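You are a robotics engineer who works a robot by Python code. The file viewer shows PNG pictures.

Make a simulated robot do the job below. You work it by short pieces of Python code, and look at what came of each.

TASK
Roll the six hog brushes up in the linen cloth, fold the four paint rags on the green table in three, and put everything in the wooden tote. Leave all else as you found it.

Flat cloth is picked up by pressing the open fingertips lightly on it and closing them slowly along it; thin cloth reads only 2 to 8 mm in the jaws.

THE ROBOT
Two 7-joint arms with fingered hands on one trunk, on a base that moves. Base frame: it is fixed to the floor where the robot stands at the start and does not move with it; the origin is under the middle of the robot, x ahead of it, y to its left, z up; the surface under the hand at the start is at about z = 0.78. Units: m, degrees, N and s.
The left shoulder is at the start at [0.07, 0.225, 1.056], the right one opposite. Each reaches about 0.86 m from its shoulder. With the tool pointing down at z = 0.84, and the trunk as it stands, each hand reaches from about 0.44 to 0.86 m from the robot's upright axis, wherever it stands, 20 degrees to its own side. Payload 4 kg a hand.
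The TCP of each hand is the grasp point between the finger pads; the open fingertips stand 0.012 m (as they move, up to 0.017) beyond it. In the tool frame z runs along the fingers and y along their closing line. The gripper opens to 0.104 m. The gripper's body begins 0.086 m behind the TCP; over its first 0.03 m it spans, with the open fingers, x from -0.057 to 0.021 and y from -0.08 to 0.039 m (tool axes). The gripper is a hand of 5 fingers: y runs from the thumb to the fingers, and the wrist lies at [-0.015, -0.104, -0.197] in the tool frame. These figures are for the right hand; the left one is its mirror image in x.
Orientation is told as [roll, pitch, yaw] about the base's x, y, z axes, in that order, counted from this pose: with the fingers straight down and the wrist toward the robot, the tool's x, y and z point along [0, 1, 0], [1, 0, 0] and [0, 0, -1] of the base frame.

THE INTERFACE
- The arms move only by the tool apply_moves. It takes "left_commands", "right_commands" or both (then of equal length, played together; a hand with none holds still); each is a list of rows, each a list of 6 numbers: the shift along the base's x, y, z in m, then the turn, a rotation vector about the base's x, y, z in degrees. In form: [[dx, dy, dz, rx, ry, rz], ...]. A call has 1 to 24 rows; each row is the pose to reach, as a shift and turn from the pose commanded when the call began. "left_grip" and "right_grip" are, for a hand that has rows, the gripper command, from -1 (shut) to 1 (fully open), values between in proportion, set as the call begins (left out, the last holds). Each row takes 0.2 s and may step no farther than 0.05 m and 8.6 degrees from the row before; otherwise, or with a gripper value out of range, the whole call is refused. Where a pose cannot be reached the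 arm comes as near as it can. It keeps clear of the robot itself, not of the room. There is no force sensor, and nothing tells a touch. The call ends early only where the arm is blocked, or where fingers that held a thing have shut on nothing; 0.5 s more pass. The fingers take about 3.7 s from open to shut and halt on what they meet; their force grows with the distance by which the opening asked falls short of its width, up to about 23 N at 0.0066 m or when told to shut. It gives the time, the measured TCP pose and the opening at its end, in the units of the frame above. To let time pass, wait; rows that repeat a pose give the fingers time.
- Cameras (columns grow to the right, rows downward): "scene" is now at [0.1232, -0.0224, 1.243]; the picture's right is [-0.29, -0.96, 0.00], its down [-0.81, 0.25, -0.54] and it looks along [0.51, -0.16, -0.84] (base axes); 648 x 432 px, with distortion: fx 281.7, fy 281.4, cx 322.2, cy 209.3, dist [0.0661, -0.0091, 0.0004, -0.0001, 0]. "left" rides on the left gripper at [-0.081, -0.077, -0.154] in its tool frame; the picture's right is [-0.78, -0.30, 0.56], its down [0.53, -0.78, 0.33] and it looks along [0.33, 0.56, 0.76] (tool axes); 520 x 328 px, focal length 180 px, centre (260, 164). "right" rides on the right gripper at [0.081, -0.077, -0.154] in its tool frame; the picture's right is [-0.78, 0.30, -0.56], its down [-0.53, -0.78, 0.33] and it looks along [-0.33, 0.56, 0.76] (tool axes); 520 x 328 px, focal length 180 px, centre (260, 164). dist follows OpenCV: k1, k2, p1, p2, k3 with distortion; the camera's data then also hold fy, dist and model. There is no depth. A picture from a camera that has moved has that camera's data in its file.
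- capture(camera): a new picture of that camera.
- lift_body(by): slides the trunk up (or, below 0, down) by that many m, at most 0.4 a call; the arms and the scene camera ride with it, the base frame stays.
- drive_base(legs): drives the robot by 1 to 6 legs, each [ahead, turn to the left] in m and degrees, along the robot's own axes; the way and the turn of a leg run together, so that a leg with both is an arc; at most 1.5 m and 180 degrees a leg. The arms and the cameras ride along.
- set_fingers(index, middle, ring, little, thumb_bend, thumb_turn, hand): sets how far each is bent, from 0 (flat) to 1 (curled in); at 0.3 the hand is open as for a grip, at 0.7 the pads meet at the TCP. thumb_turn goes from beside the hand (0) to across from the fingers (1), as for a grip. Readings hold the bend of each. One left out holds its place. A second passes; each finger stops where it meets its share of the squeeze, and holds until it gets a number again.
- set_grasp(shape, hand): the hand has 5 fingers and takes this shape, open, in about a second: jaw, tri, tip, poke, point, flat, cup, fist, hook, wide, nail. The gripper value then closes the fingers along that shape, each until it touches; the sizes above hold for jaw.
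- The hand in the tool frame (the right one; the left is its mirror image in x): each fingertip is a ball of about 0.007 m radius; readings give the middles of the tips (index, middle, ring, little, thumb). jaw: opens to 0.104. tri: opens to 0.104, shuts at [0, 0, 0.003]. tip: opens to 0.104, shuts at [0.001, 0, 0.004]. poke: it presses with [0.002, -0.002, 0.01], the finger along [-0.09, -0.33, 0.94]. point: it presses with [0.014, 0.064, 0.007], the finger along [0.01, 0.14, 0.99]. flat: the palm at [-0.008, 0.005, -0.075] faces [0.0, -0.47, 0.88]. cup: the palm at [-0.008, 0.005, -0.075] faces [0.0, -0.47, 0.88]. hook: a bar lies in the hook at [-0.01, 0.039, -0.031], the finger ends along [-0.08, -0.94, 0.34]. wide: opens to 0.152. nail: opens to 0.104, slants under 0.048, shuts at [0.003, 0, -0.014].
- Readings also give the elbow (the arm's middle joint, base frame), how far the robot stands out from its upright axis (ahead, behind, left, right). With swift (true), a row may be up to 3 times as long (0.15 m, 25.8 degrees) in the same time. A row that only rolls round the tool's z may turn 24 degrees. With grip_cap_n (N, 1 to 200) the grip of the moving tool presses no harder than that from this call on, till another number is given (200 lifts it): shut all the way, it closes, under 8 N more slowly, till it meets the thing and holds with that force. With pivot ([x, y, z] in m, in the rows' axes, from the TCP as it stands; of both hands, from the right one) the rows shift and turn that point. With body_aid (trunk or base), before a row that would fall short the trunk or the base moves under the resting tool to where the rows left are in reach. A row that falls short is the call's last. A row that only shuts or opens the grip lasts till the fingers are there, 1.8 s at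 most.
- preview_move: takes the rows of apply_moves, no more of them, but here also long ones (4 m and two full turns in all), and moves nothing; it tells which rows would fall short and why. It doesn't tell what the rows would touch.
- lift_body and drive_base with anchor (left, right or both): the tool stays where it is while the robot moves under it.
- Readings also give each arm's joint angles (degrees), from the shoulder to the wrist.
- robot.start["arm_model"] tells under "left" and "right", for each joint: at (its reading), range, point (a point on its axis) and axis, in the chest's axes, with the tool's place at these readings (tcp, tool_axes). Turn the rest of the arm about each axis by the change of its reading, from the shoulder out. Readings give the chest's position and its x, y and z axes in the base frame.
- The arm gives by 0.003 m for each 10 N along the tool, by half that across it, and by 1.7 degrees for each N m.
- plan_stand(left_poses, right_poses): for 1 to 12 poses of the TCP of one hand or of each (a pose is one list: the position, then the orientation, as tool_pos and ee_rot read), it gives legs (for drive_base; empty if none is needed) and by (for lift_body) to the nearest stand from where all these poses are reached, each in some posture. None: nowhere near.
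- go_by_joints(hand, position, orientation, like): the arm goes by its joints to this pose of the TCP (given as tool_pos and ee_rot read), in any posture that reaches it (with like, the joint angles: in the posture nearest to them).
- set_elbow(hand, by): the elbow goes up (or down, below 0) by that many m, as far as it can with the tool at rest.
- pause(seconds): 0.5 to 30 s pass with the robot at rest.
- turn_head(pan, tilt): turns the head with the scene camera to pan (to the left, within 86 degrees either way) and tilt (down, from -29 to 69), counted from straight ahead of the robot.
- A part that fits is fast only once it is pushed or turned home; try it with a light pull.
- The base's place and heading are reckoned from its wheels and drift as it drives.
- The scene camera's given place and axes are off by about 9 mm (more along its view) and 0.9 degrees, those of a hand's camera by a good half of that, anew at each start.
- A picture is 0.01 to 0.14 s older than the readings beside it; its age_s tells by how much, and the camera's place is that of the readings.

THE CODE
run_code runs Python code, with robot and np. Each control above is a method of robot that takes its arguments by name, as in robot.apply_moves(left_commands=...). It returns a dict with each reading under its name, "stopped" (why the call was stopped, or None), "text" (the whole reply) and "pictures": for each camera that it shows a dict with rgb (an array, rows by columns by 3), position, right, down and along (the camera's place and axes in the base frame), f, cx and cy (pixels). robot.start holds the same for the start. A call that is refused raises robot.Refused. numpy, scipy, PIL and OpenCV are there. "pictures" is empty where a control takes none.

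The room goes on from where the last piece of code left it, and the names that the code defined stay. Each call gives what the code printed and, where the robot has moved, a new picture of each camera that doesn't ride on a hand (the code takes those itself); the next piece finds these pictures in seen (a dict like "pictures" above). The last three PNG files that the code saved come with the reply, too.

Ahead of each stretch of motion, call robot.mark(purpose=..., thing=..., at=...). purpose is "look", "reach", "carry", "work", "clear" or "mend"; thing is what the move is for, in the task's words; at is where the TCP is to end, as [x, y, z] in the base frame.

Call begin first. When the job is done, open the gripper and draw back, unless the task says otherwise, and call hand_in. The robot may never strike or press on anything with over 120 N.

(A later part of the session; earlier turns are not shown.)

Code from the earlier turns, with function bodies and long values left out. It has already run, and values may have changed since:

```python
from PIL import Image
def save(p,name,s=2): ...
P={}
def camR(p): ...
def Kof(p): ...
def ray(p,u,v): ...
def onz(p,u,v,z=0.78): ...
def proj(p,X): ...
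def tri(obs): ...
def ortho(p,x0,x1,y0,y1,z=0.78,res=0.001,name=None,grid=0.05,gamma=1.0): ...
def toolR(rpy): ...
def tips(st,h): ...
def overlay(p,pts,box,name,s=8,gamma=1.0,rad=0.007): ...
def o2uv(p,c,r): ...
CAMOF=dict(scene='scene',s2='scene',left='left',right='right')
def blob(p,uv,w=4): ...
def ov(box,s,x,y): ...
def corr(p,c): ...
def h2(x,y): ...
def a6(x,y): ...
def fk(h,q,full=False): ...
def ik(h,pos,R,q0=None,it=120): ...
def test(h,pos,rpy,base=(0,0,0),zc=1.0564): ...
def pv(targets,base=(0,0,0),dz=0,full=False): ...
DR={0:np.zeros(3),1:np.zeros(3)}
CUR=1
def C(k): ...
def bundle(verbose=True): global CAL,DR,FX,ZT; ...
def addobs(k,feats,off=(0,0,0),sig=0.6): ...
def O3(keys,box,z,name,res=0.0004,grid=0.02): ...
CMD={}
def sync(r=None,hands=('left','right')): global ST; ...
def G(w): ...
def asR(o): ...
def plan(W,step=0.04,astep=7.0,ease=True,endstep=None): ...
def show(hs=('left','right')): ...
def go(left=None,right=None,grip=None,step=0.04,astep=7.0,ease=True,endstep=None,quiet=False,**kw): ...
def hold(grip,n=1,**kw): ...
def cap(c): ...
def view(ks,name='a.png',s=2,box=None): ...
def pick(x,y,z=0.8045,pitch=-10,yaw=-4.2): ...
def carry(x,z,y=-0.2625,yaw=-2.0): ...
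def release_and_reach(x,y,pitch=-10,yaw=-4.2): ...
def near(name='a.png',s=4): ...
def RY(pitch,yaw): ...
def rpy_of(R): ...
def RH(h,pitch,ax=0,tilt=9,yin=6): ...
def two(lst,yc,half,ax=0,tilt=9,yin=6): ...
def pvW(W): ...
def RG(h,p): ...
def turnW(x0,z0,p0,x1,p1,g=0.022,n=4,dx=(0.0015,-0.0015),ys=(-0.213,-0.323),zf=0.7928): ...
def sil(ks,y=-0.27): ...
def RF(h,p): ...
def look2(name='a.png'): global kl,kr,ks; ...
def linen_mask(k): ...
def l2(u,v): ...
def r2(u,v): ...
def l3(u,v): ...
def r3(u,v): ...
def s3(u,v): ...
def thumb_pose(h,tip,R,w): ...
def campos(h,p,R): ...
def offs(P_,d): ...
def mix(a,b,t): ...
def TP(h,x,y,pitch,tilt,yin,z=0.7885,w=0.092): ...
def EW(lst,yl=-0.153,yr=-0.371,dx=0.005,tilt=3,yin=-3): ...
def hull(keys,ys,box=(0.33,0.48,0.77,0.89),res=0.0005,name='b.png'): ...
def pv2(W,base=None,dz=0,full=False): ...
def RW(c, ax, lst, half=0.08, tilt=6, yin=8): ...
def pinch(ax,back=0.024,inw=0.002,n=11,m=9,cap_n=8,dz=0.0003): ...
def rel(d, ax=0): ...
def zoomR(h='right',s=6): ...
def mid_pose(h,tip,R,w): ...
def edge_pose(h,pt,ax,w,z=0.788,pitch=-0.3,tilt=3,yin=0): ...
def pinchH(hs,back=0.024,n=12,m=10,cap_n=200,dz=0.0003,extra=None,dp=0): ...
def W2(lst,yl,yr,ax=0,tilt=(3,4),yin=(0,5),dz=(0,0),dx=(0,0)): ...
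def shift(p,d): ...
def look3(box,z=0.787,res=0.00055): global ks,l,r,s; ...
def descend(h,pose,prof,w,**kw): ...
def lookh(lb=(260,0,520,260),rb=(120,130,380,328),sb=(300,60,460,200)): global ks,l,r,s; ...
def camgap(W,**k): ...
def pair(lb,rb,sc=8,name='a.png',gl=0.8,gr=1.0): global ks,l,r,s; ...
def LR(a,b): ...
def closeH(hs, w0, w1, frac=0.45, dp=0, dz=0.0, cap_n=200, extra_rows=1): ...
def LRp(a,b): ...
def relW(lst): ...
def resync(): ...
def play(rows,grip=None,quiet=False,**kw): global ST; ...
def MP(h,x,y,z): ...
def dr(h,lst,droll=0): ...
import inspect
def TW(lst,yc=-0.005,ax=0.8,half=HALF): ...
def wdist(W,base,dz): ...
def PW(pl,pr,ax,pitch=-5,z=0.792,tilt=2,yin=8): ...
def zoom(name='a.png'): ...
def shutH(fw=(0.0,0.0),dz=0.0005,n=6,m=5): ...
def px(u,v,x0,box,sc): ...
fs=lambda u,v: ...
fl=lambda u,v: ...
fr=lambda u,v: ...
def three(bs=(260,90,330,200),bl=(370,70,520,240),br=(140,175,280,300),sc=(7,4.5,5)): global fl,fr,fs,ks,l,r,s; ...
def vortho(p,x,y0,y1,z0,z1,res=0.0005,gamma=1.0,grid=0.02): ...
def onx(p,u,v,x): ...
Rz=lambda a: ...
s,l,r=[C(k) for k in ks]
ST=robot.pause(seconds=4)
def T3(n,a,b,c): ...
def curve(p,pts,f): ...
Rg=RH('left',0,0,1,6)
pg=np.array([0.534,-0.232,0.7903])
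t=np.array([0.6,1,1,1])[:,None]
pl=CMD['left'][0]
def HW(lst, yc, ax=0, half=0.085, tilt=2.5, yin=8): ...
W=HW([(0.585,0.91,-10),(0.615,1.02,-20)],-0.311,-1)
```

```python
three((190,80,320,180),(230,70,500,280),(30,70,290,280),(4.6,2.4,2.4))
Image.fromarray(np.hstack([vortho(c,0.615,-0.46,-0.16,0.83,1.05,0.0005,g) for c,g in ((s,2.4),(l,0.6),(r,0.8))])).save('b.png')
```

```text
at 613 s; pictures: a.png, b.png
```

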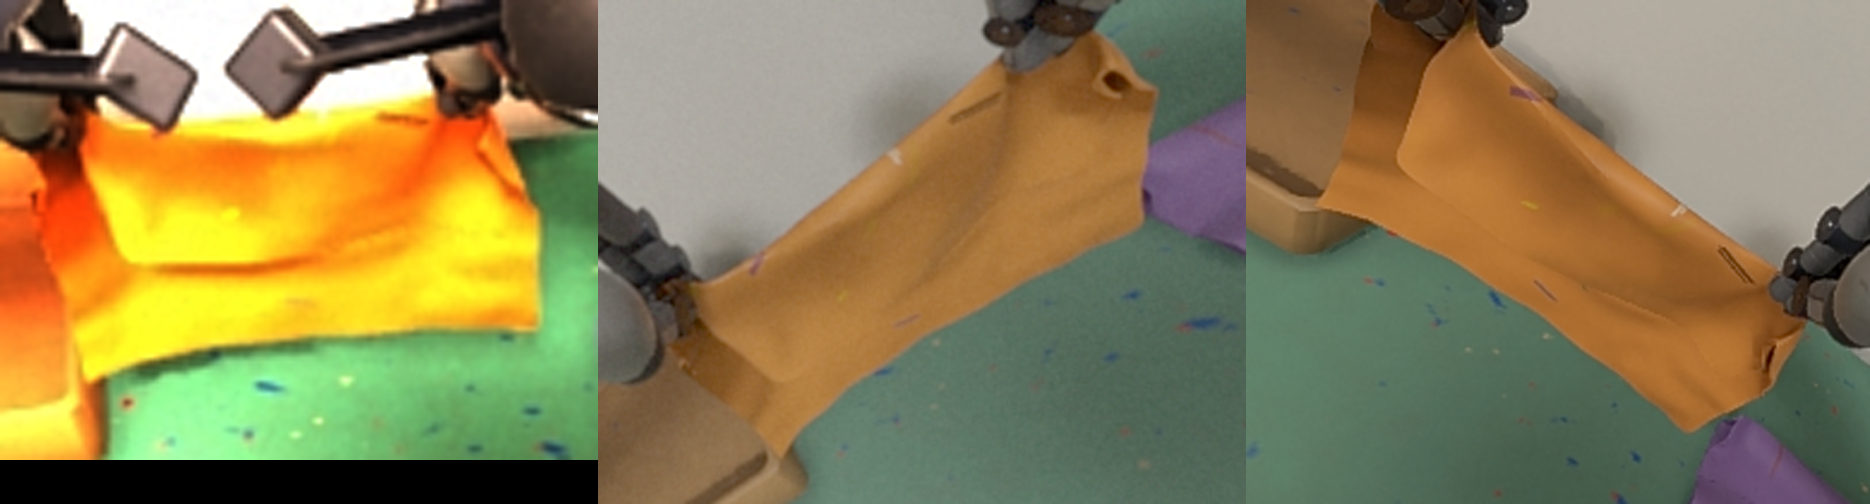

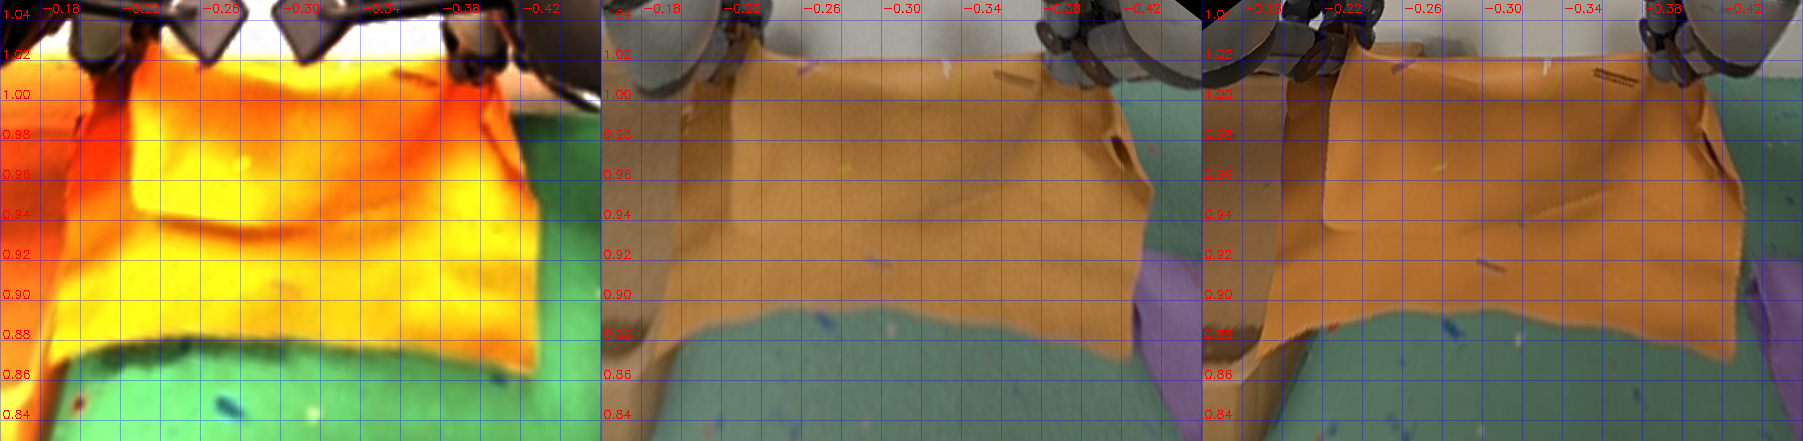

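```python
print([k for k in list(P)[:12]])
kk=[k for k in P if CAMOF.get(k)=='right']
a=np.array([P[k]['along'][1] for k in kk]); best=[kk[i] for i in np.argsort(-a)[:2]]; print(best,np.sort(-a)[:2])
view(best,'a.png',1.7); view(['scene'],'b.png',1.8)
```

```text
['scene', 'left', 'right', 's2', 's3', 'scene4', 'left4', 'right4', 'left11', 'left12', 'scene13', 'left14']
['right342', 'right481'] [-0.365  -0.3292]
at 613 s; pictures: a.png, b.png
```

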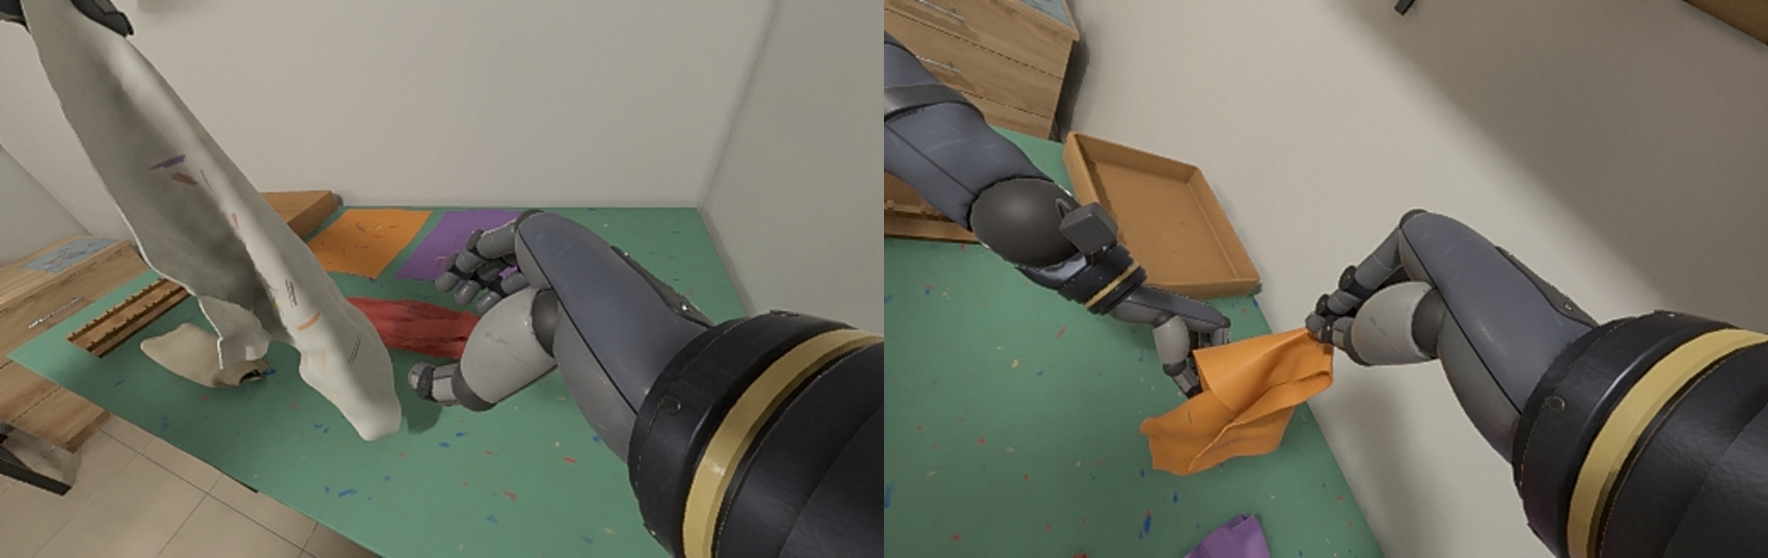

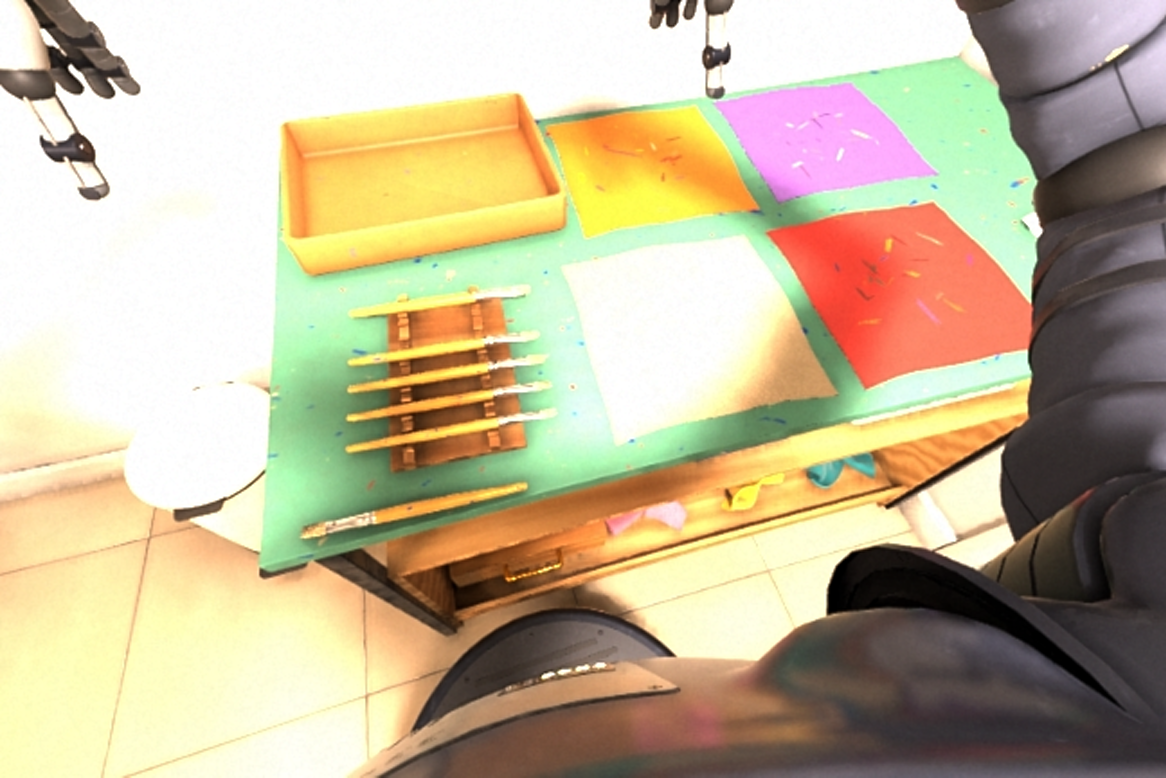

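```python
def simlegs(legs,b=None):
    x,y,h=b or ST['robot x, y, heading']
    for d,t in legs:
        k=np.sinc(np.radians(t)/2/np.pi); x+=d*k*np.cos(np.radians(h+t/2)); y+=d*k*np.sin(np.radians(h+t/2)); h+=t
    return np.round([x,y,h],4)
legs=[[-0.23,-14],[0,56],[0.235,-23]]
print(simlegs(legs)); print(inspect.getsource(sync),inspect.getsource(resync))
robot.mark(purpose='carry',thing='orange paint rag',at=[0.56,0.11,1.02])
rr=robot.drive_base(legs=legs); sync(rr); print(rr['stopped'],rr['robot x, y, heading'])
if not rr['stopped']:
    rr=robot.lift_body(by=-0.15,anchor='both'); sync(rr); print(rr['stopped'],rr['chest position'])
show()
ks=[cap('scene'),cap('left'),cap('right')]; s,l,r=[C(k) for k in ks]; view(ks[1:],'b.png',1.7)
```

```text
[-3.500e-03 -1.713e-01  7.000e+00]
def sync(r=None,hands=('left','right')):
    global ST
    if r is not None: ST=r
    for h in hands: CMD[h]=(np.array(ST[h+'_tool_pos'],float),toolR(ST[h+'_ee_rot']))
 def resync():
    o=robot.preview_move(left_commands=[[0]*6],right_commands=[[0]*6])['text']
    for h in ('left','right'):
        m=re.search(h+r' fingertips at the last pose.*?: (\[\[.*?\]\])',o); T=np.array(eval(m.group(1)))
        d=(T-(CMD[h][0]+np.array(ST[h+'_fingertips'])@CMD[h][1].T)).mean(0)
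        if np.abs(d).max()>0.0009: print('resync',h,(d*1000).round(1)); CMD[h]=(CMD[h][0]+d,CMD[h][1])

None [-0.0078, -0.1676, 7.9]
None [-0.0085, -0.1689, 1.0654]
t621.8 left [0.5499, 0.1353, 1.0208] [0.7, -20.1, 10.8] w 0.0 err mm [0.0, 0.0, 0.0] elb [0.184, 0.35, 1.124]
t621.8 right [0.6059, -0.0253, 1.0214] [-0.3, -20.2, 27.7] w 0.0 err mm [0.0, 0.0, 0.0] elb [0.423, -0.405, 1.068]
at 622 s; pictures: scene, b.png
```

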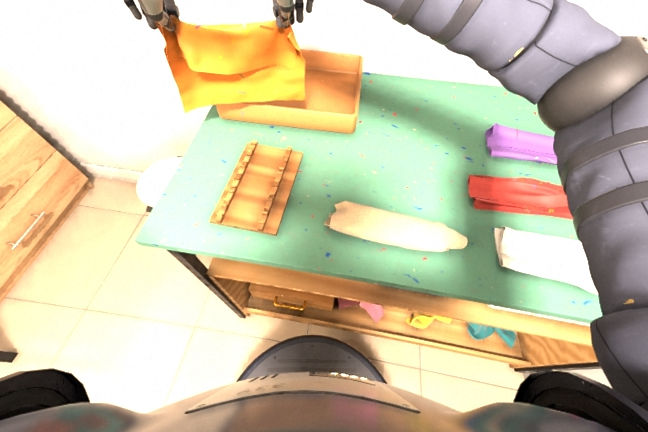

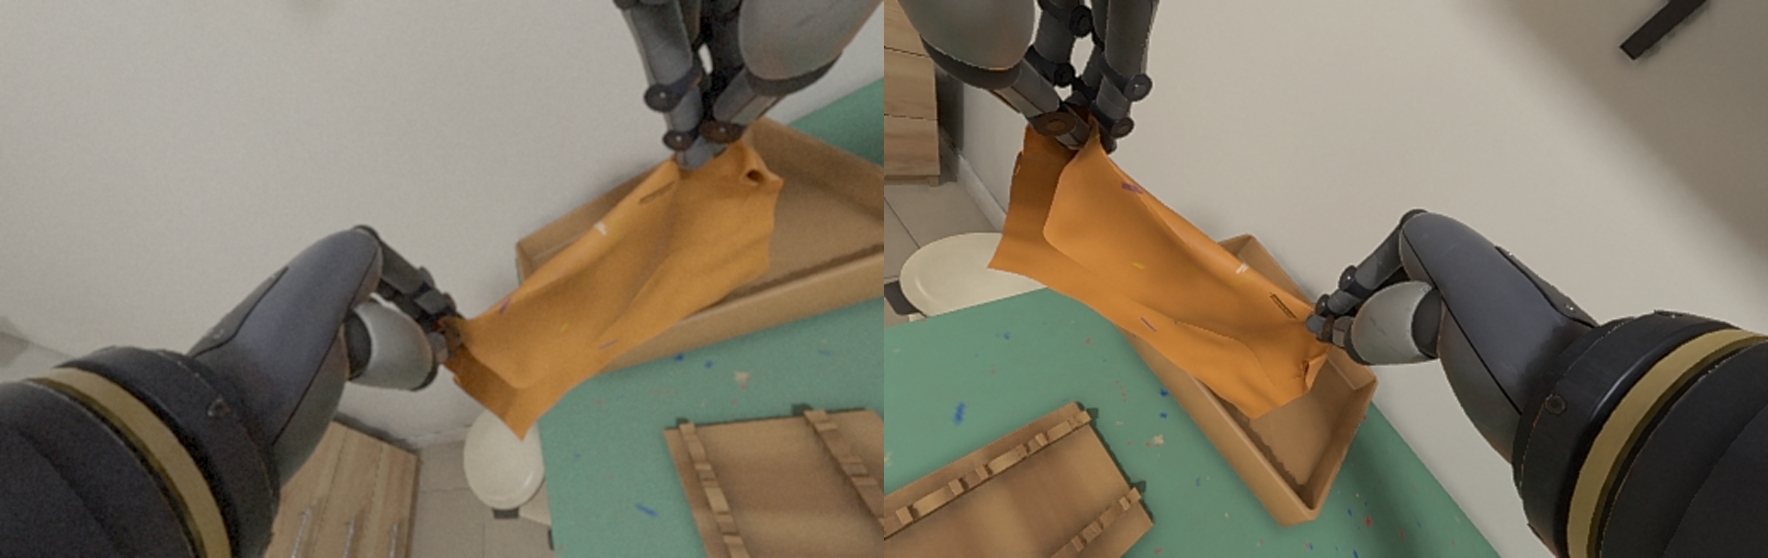

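```python
box=(0.40,0.74,-0.30,0.20)
ims=[ortho(C('scene'),*box,z=0.781,res=0.0008,grid=0.04,gamma=2.2),ortho(s,*box,z=0.781,res=0.0008,grid=0.04,gamma=2.2),ortho(C('right481'),*box,z=0.781,res=0.0008,grid=0.04,gamma=0.8)]
ims2=[ortho(l,*box,z=0.781,res=0.0008,grid=0.04,gamma=0.7),ortho(r,*box,z=0.781,res=0.0008,grid=0.04,gamma=0.8),ortho(C('right477') if 'right477' in P else r,*box,z=0.781,res=0.0008,grid=0.04,gamma=0.8)]
Image.fromarray(np.vstack([np.hstack(ims),np.hstack(ims2)])).save('a.png')
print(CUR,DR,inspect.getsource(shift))
```

```text
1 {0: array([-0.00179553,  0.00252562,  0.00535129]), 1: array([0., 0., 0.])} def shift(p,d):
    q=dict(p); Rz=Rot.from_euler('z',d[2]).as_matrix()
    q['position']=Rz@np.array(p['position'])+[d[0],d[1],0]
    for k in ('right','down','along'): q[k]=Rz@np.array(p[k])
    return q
at 622 s; pictures: a.png
```

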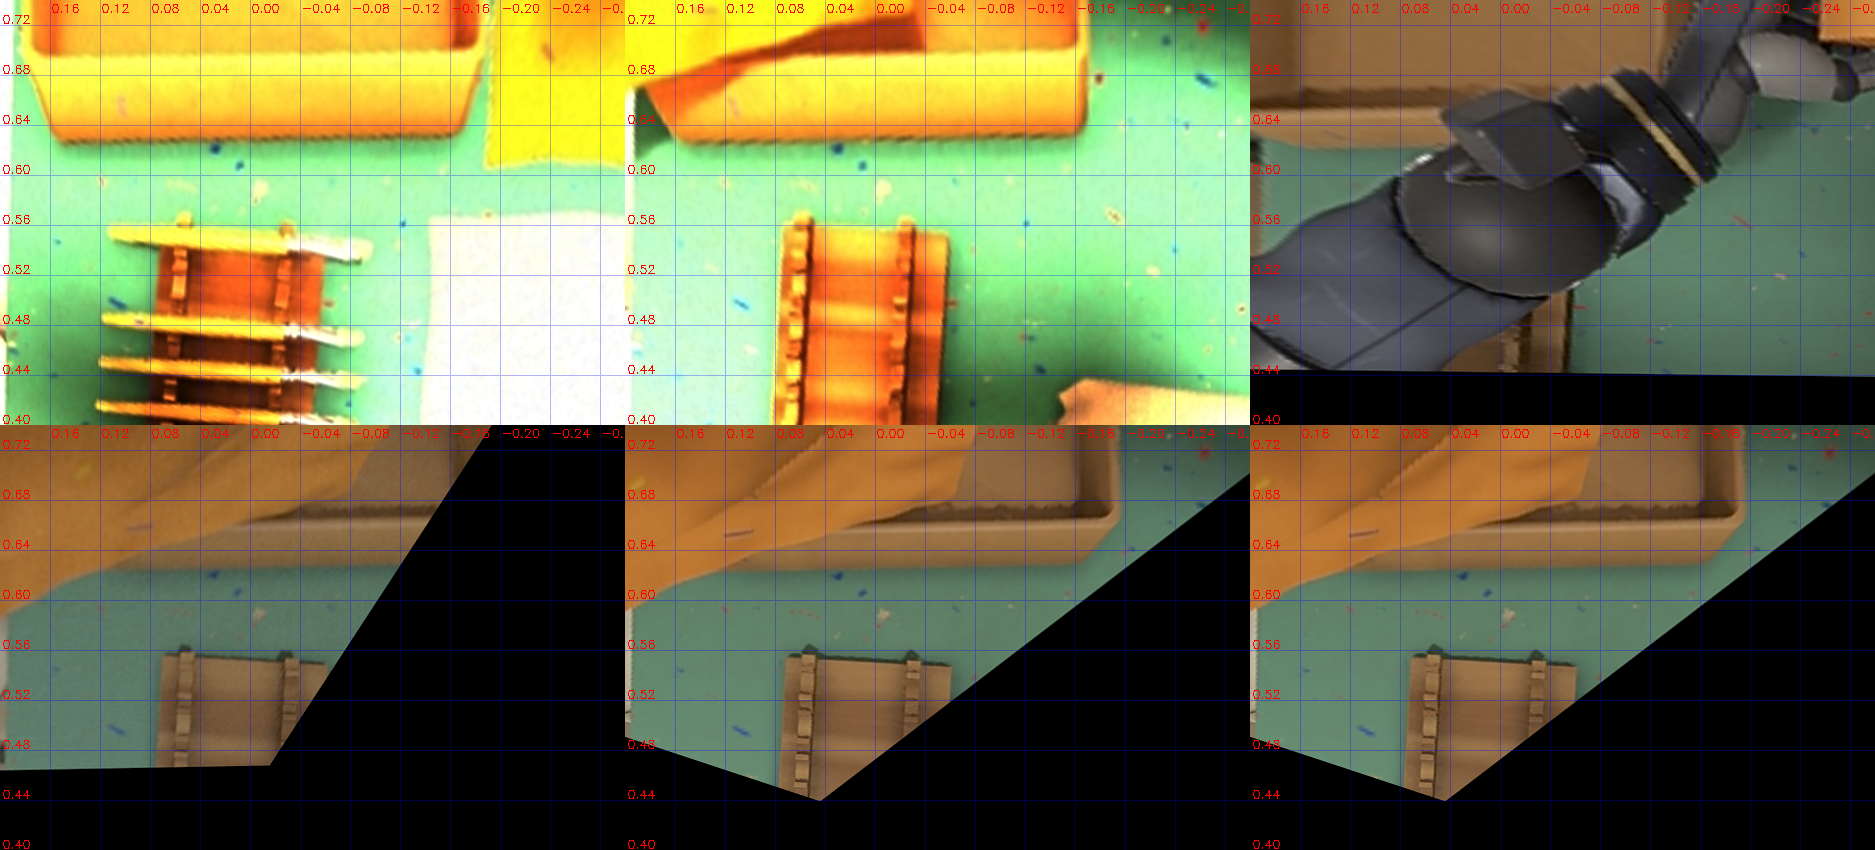

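```python
YC=-0.004; AX=0.8
def tote_in(lst,first=None):
    W=HW(lst,YC,AX)
    return W
W0=HW([(0.70,1.018,-24,0.025)],YC,9)
W1=HW([(0.812,0.99,-31),(0.832,0.952,-32),(0.79,0.915,-28),(0.735,0.877,-24)],YC,AX)
W={h:W0[h]+W1[h] for h in W0}
print(pv2(W),camgap(W,step=0.022).min(1),camgap(W,step=0.022).max(1))
print(pv2(HW([(0.745,0.862,-24),(0.78,0.832,-25),(0.818,0.804,-26)],YC,AX)))
```

```text
every row is in reach [0.044 0.17 ] [0.045 0.17 ]
every row is in reach
at 622 s; pictures: scene
```

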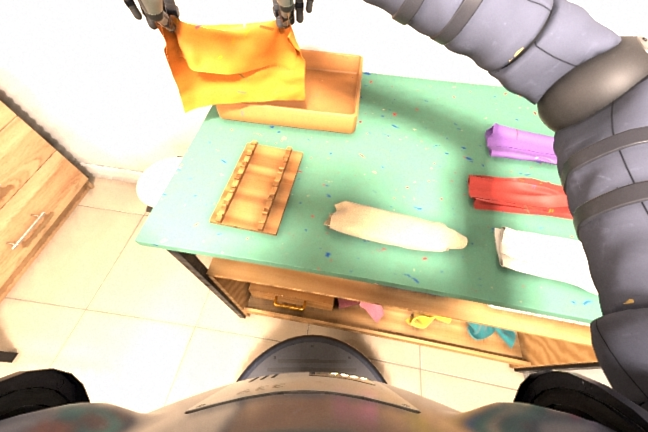

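```python
W1=HW([(0.808,0.992,-31),(0.83,0.955,-32)],YC,AX); W={h:W0[h]+W1[h] for h in W0}
robot.mark(purpose='carry',thing='orange paint rag',at=list(W['left'][-1][0]))
go(**W,step=0.022,endstep=0.006)
look3((0.62,0.90,-0.18,0.17),0.787,0.00058)
```

```text
t625.5 left [0.8282, 0.0807, 0.9538] [2.3, -31.9, -8.7] w 0.0 err mm [-0.6, -0.3, -1.2] elb [0.335, 0.186, 1.066]
t625.5 right [0.8311, -0.0893, 0.9529] [-2.2, -32.1, 10.2] w 0.0 err mm [-0.1, -0.3, -2.1] elb [0.421, -0.347, 1.036]
at 626 s; pictures: scene, a.png, b.png
```

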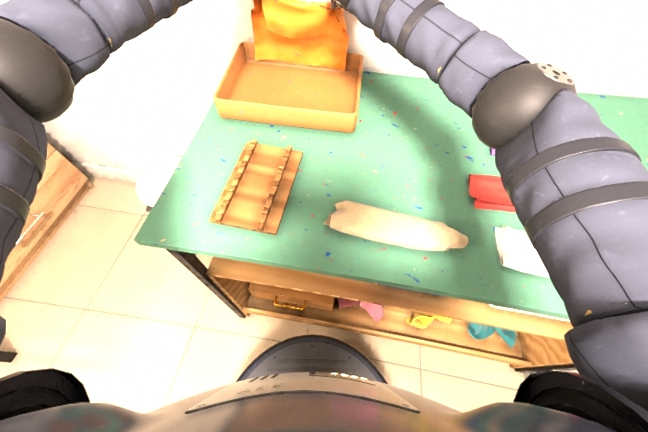

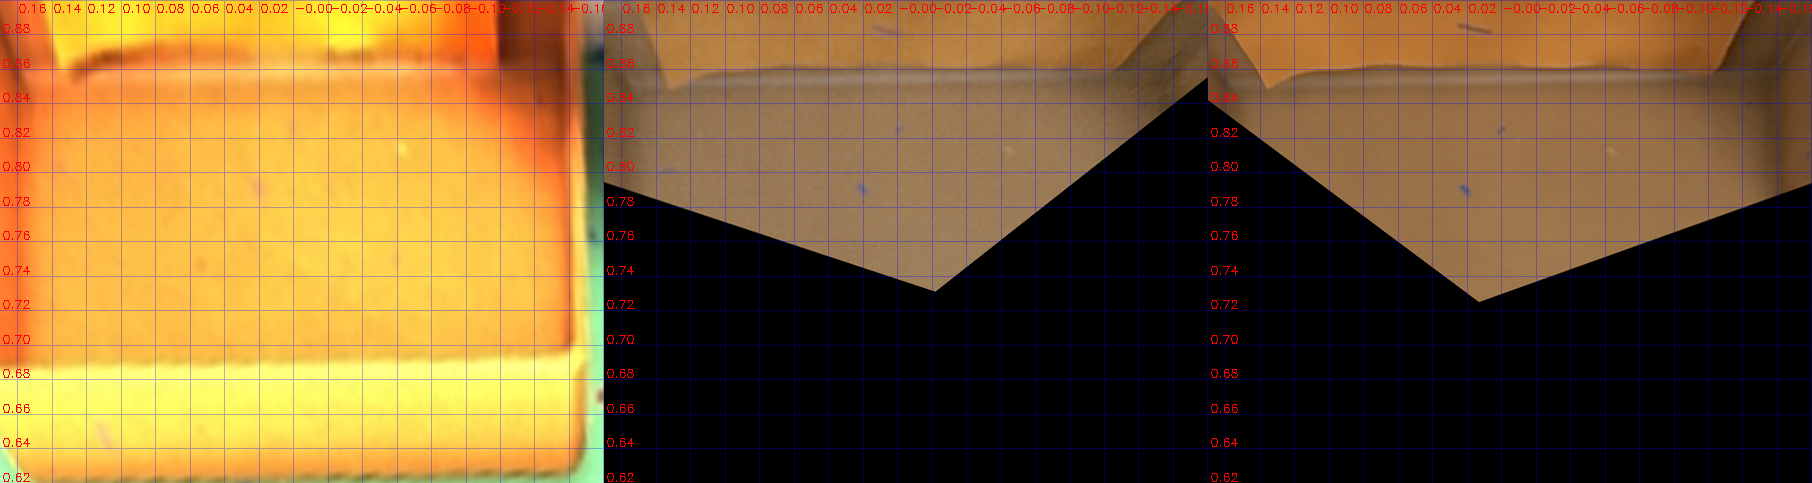

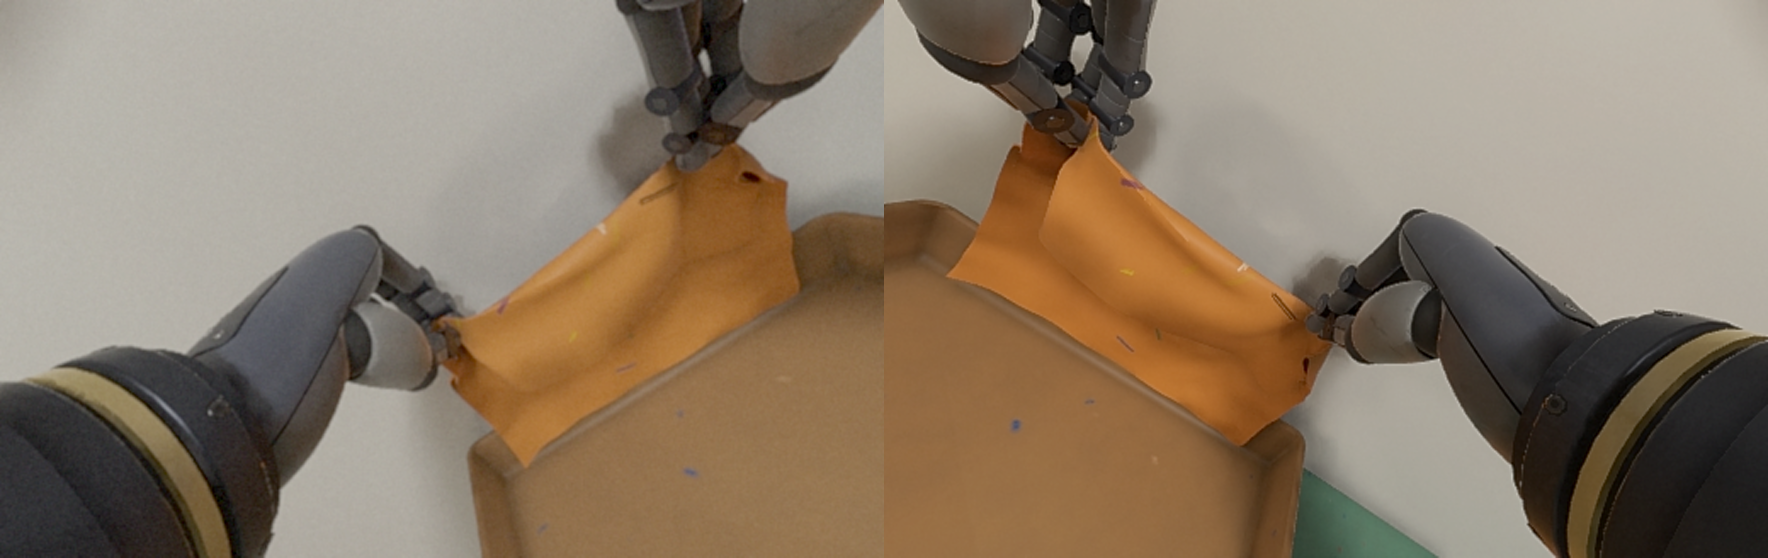

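```python
YC=-0.006
W=HW([(0.816,0.938,-31),(0.782,0.910,-28),(0.738,0.877,-24)],YC,AX)
robot.mark(purpose='carry',thing='orange paint rag',at=list(W['left'][-1][0]))
go(**W,step=0.016,endstep=0.007)
look3((0.62,0.90,-0.18,0.17),0.787,0.00058)
```

```text
t628.2 left [0.7362, 0.0784, 0.8757] [1.2, -24.0, -8.1] w 0.0 err mm [-0.6, -0.6, -1.3] elb [0.292, 0.262, 1.041]
t628.2 right [0.7388, -0.0911, 0.8752] [-1.0, -24.0, 9.6] w 0.0 err mm [-0.4, -0.1, -1.8] elb [0.415, -0.402, 0.991]
at 628 s; pictures: scene, a.png, b.png
```

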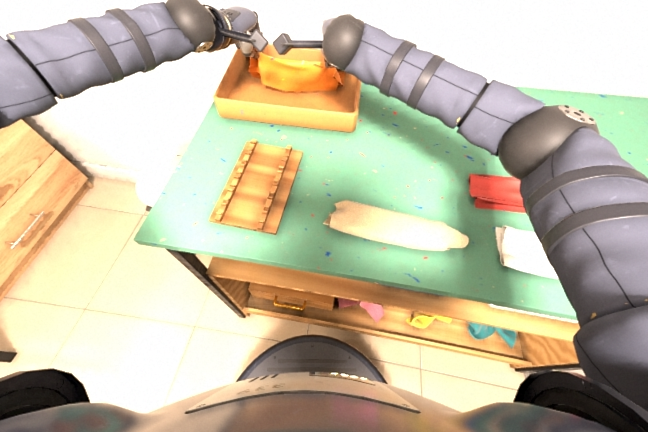

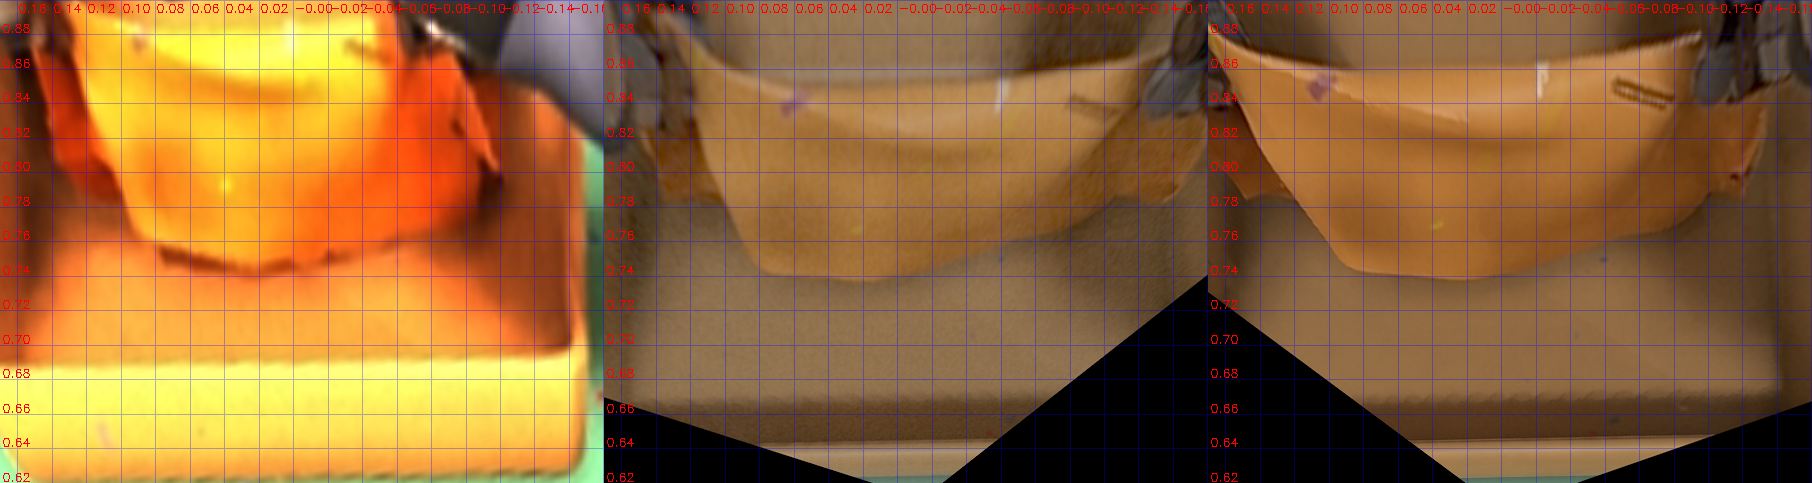

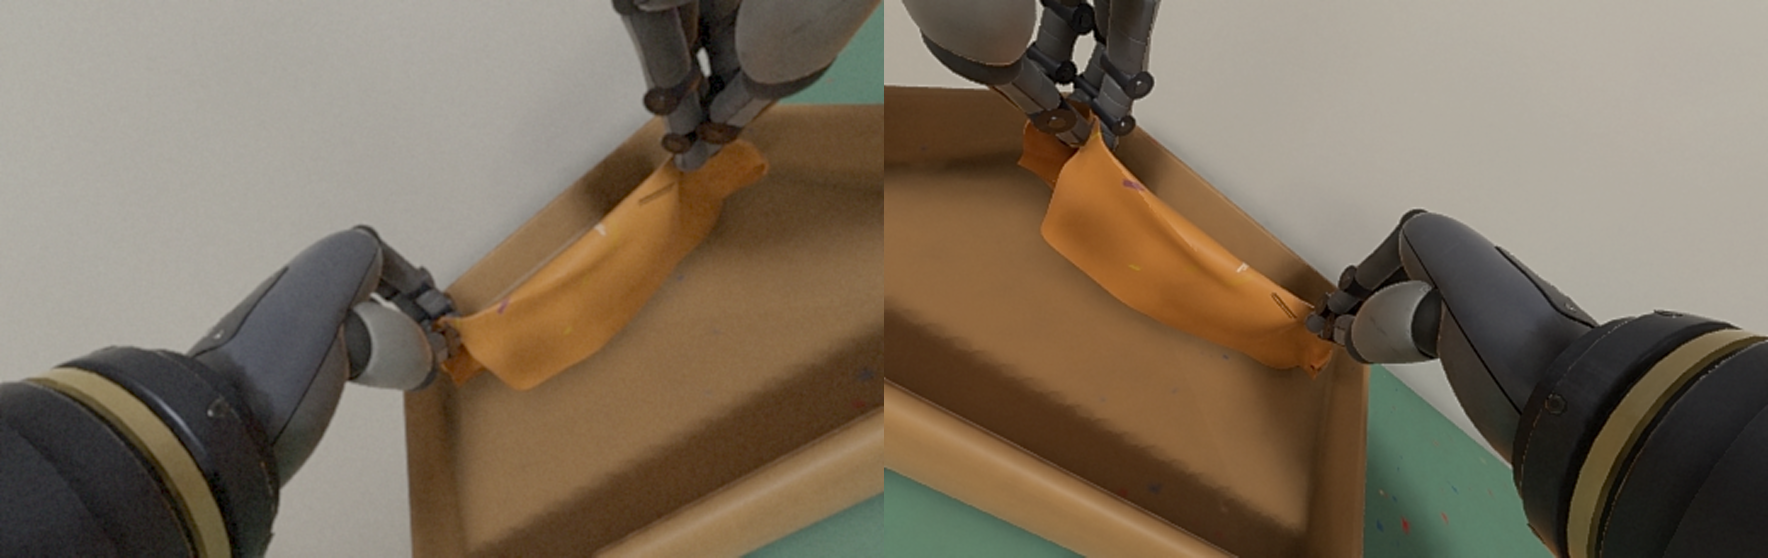

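```python
W=HW([(0.746,0.864,-24),(0.782,0.833,-25),(0.821,0.806,-26)],YC,AX)
robot.mark(purpose='carry',thing='orange paint rag',at=list(W['left'][-1][0]))
go(**W,step=0.016,endstep=0.006)
look3((0.62,0.90,-0.18,0.17),0.792,0.00058)
```

```text
t630.9 left [0.8191, 0.0786, 0.8054] [1.1, -26.2, -7.8] w 0.0 err mm [-0.7, -0.4, -0.6] elb [0.34, 0.154, 1.001]
t630.9 right [0.8213, -0.0914, 0.8053] [-1.3, -25.9, 9.6] w 0.0 err mm [-0.9, -0.4, -0.7] elb [0.407, -0.328, 0.977]
at 631 s; pictures: scene, a.png, b.png
```

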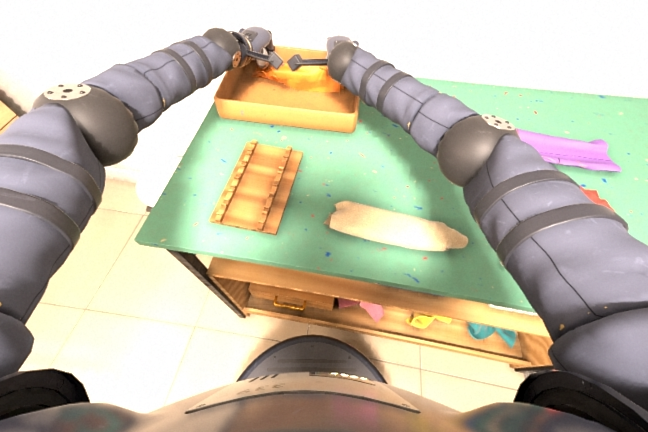

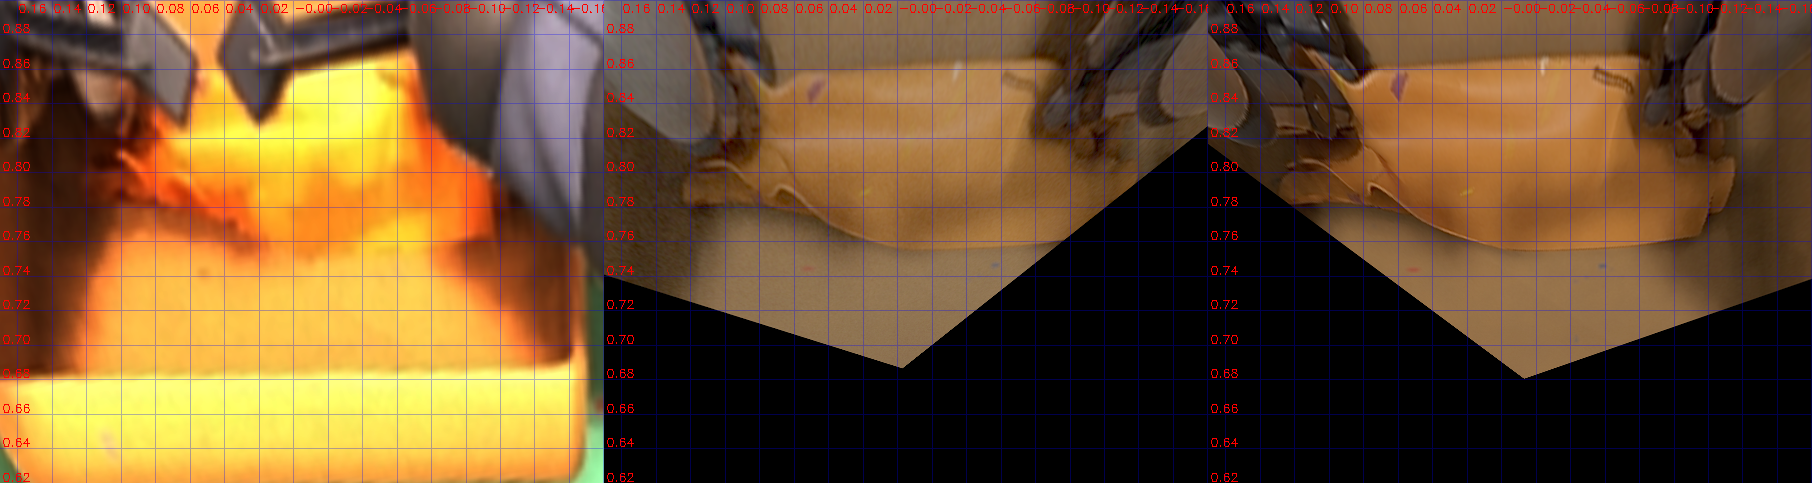

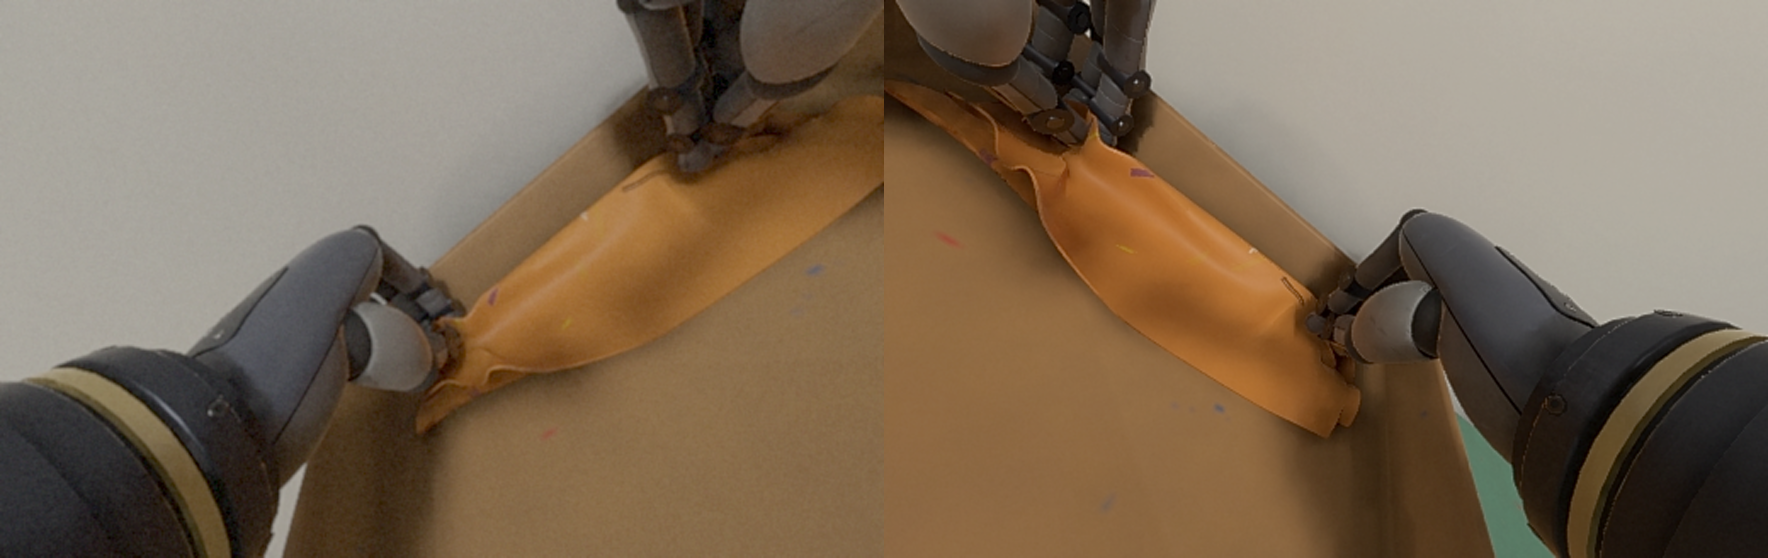

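```python
W=HW([(0.821,0.811,-26),(0.821,0.825,-26),(0.812,0.855,-25),(0.765,0.915,-16)],YC,AX)
robot.mark(purpose='clear',thing='orange paint rag',at=list(W['left'][-1][0]))
rows=plan(HW([(0.821,0.812,-26)],YC,AX),step=0.0016,ease=False); r1={h:rows[h] for h in rows}
W2_=plan(W,step=0.02)
rows={h:np.vstack([r1[h],W2_[h][W2_[h][:,2]>0.008]]) for h in r1}; print(len(rows['left']))
play(rows,{'left':G(0.022),'right':G(0.022)})
look3((0.70,0.90,-0.18,0.17),0.795,0.00058)
```

```text
12
t633.8 left [0.763, 0.079, 0.9138] [-0.2, -16.5, -7.4] w 0.0222 err mm [-0.8, 0.0, -1.2] elb [0.318, 0.221, 1.08]
t633.8 right [0.7658, -0.0915, 0.9143] [0.2, -16.4, 9.0] w 0.0218 err mm [-0.4, -0.5, -0.7] elb [0.421, -0.371, 1.028]
at 634 s; pictures: scene, a.png, b.png
```

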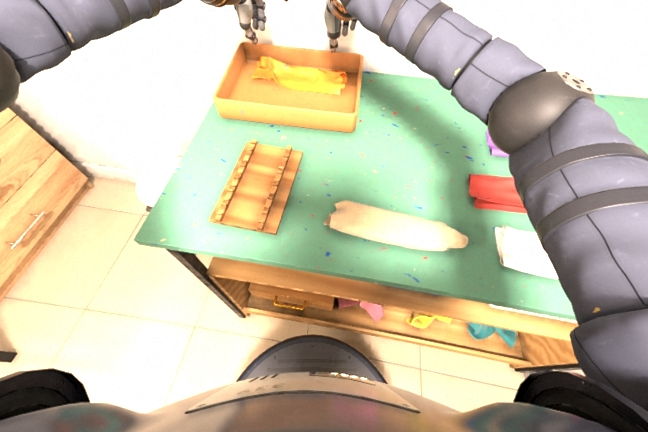

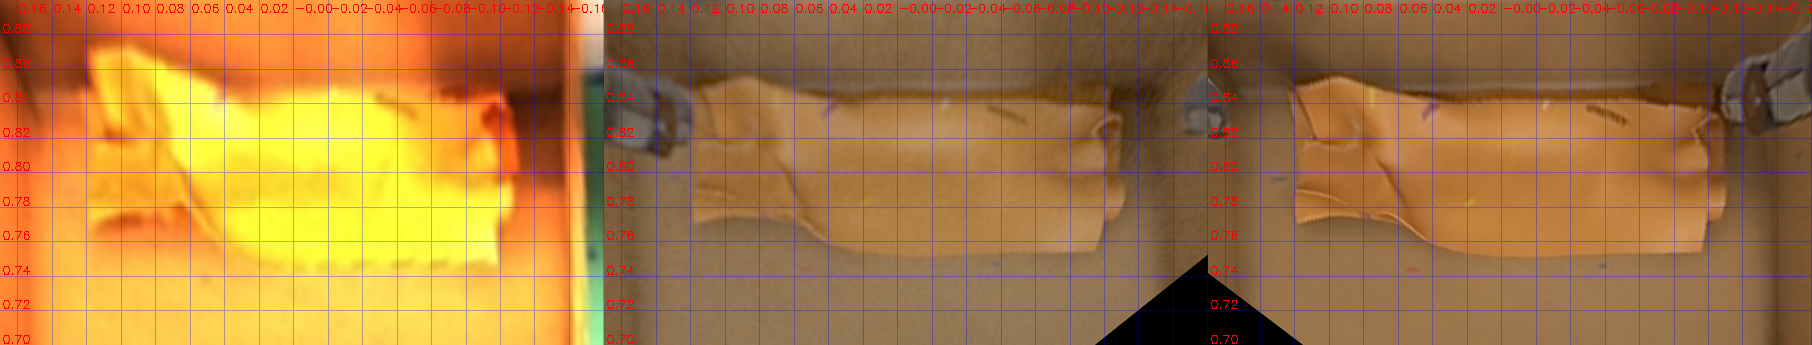

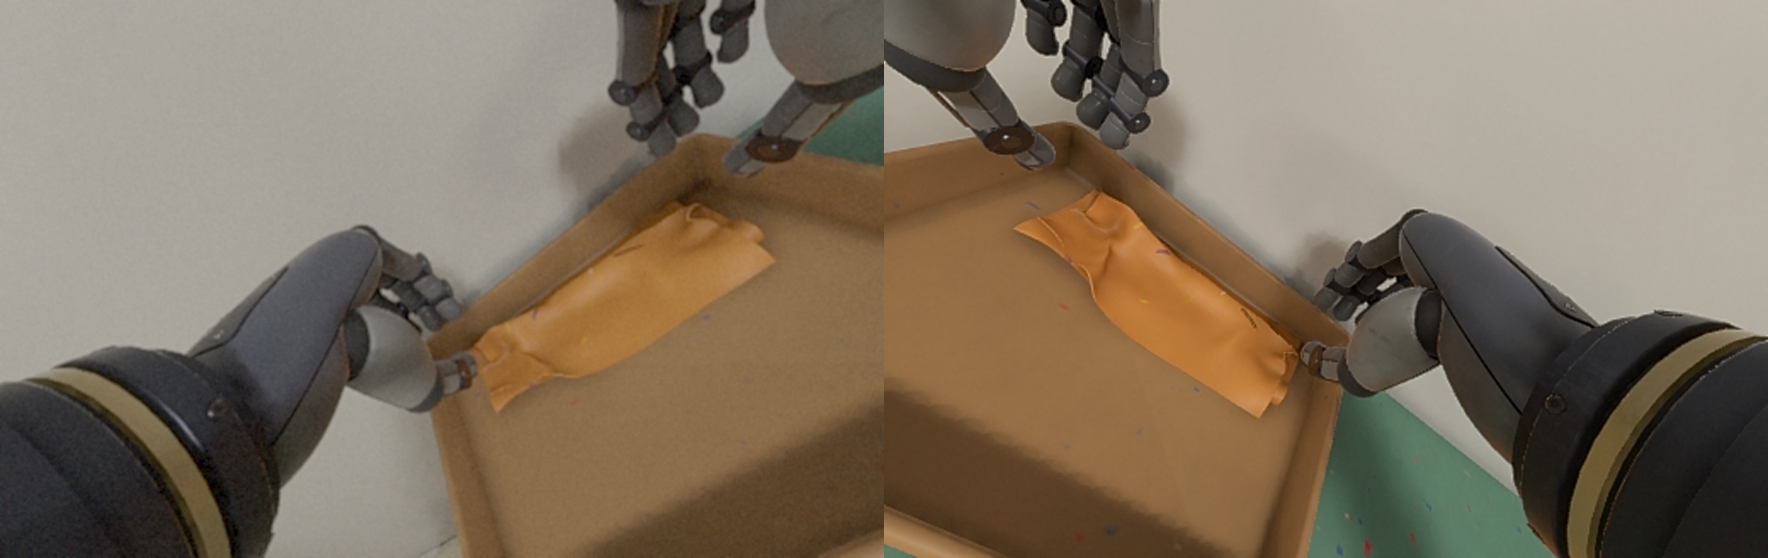

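```python
a=np.hstack([overlay(l,[],(265,180,355,250),None,10,0.5),overlay(r,[],(65,105,155,175),None,10,0.6)])
b=np.hstack([overlay(l,[],(375,105,465,175),None,10,0.5),overlay(r,[],(170,180,260,250),None,10,0.6)])
Image.fromarray(np.vstack([a,b])).save('a.png')
Image.fromarray(overlay(s,[],(235,40,365,110),None,12,2.6)).save('b.png')
```

```text
at 634 s; pictures: a.png, b.png
```

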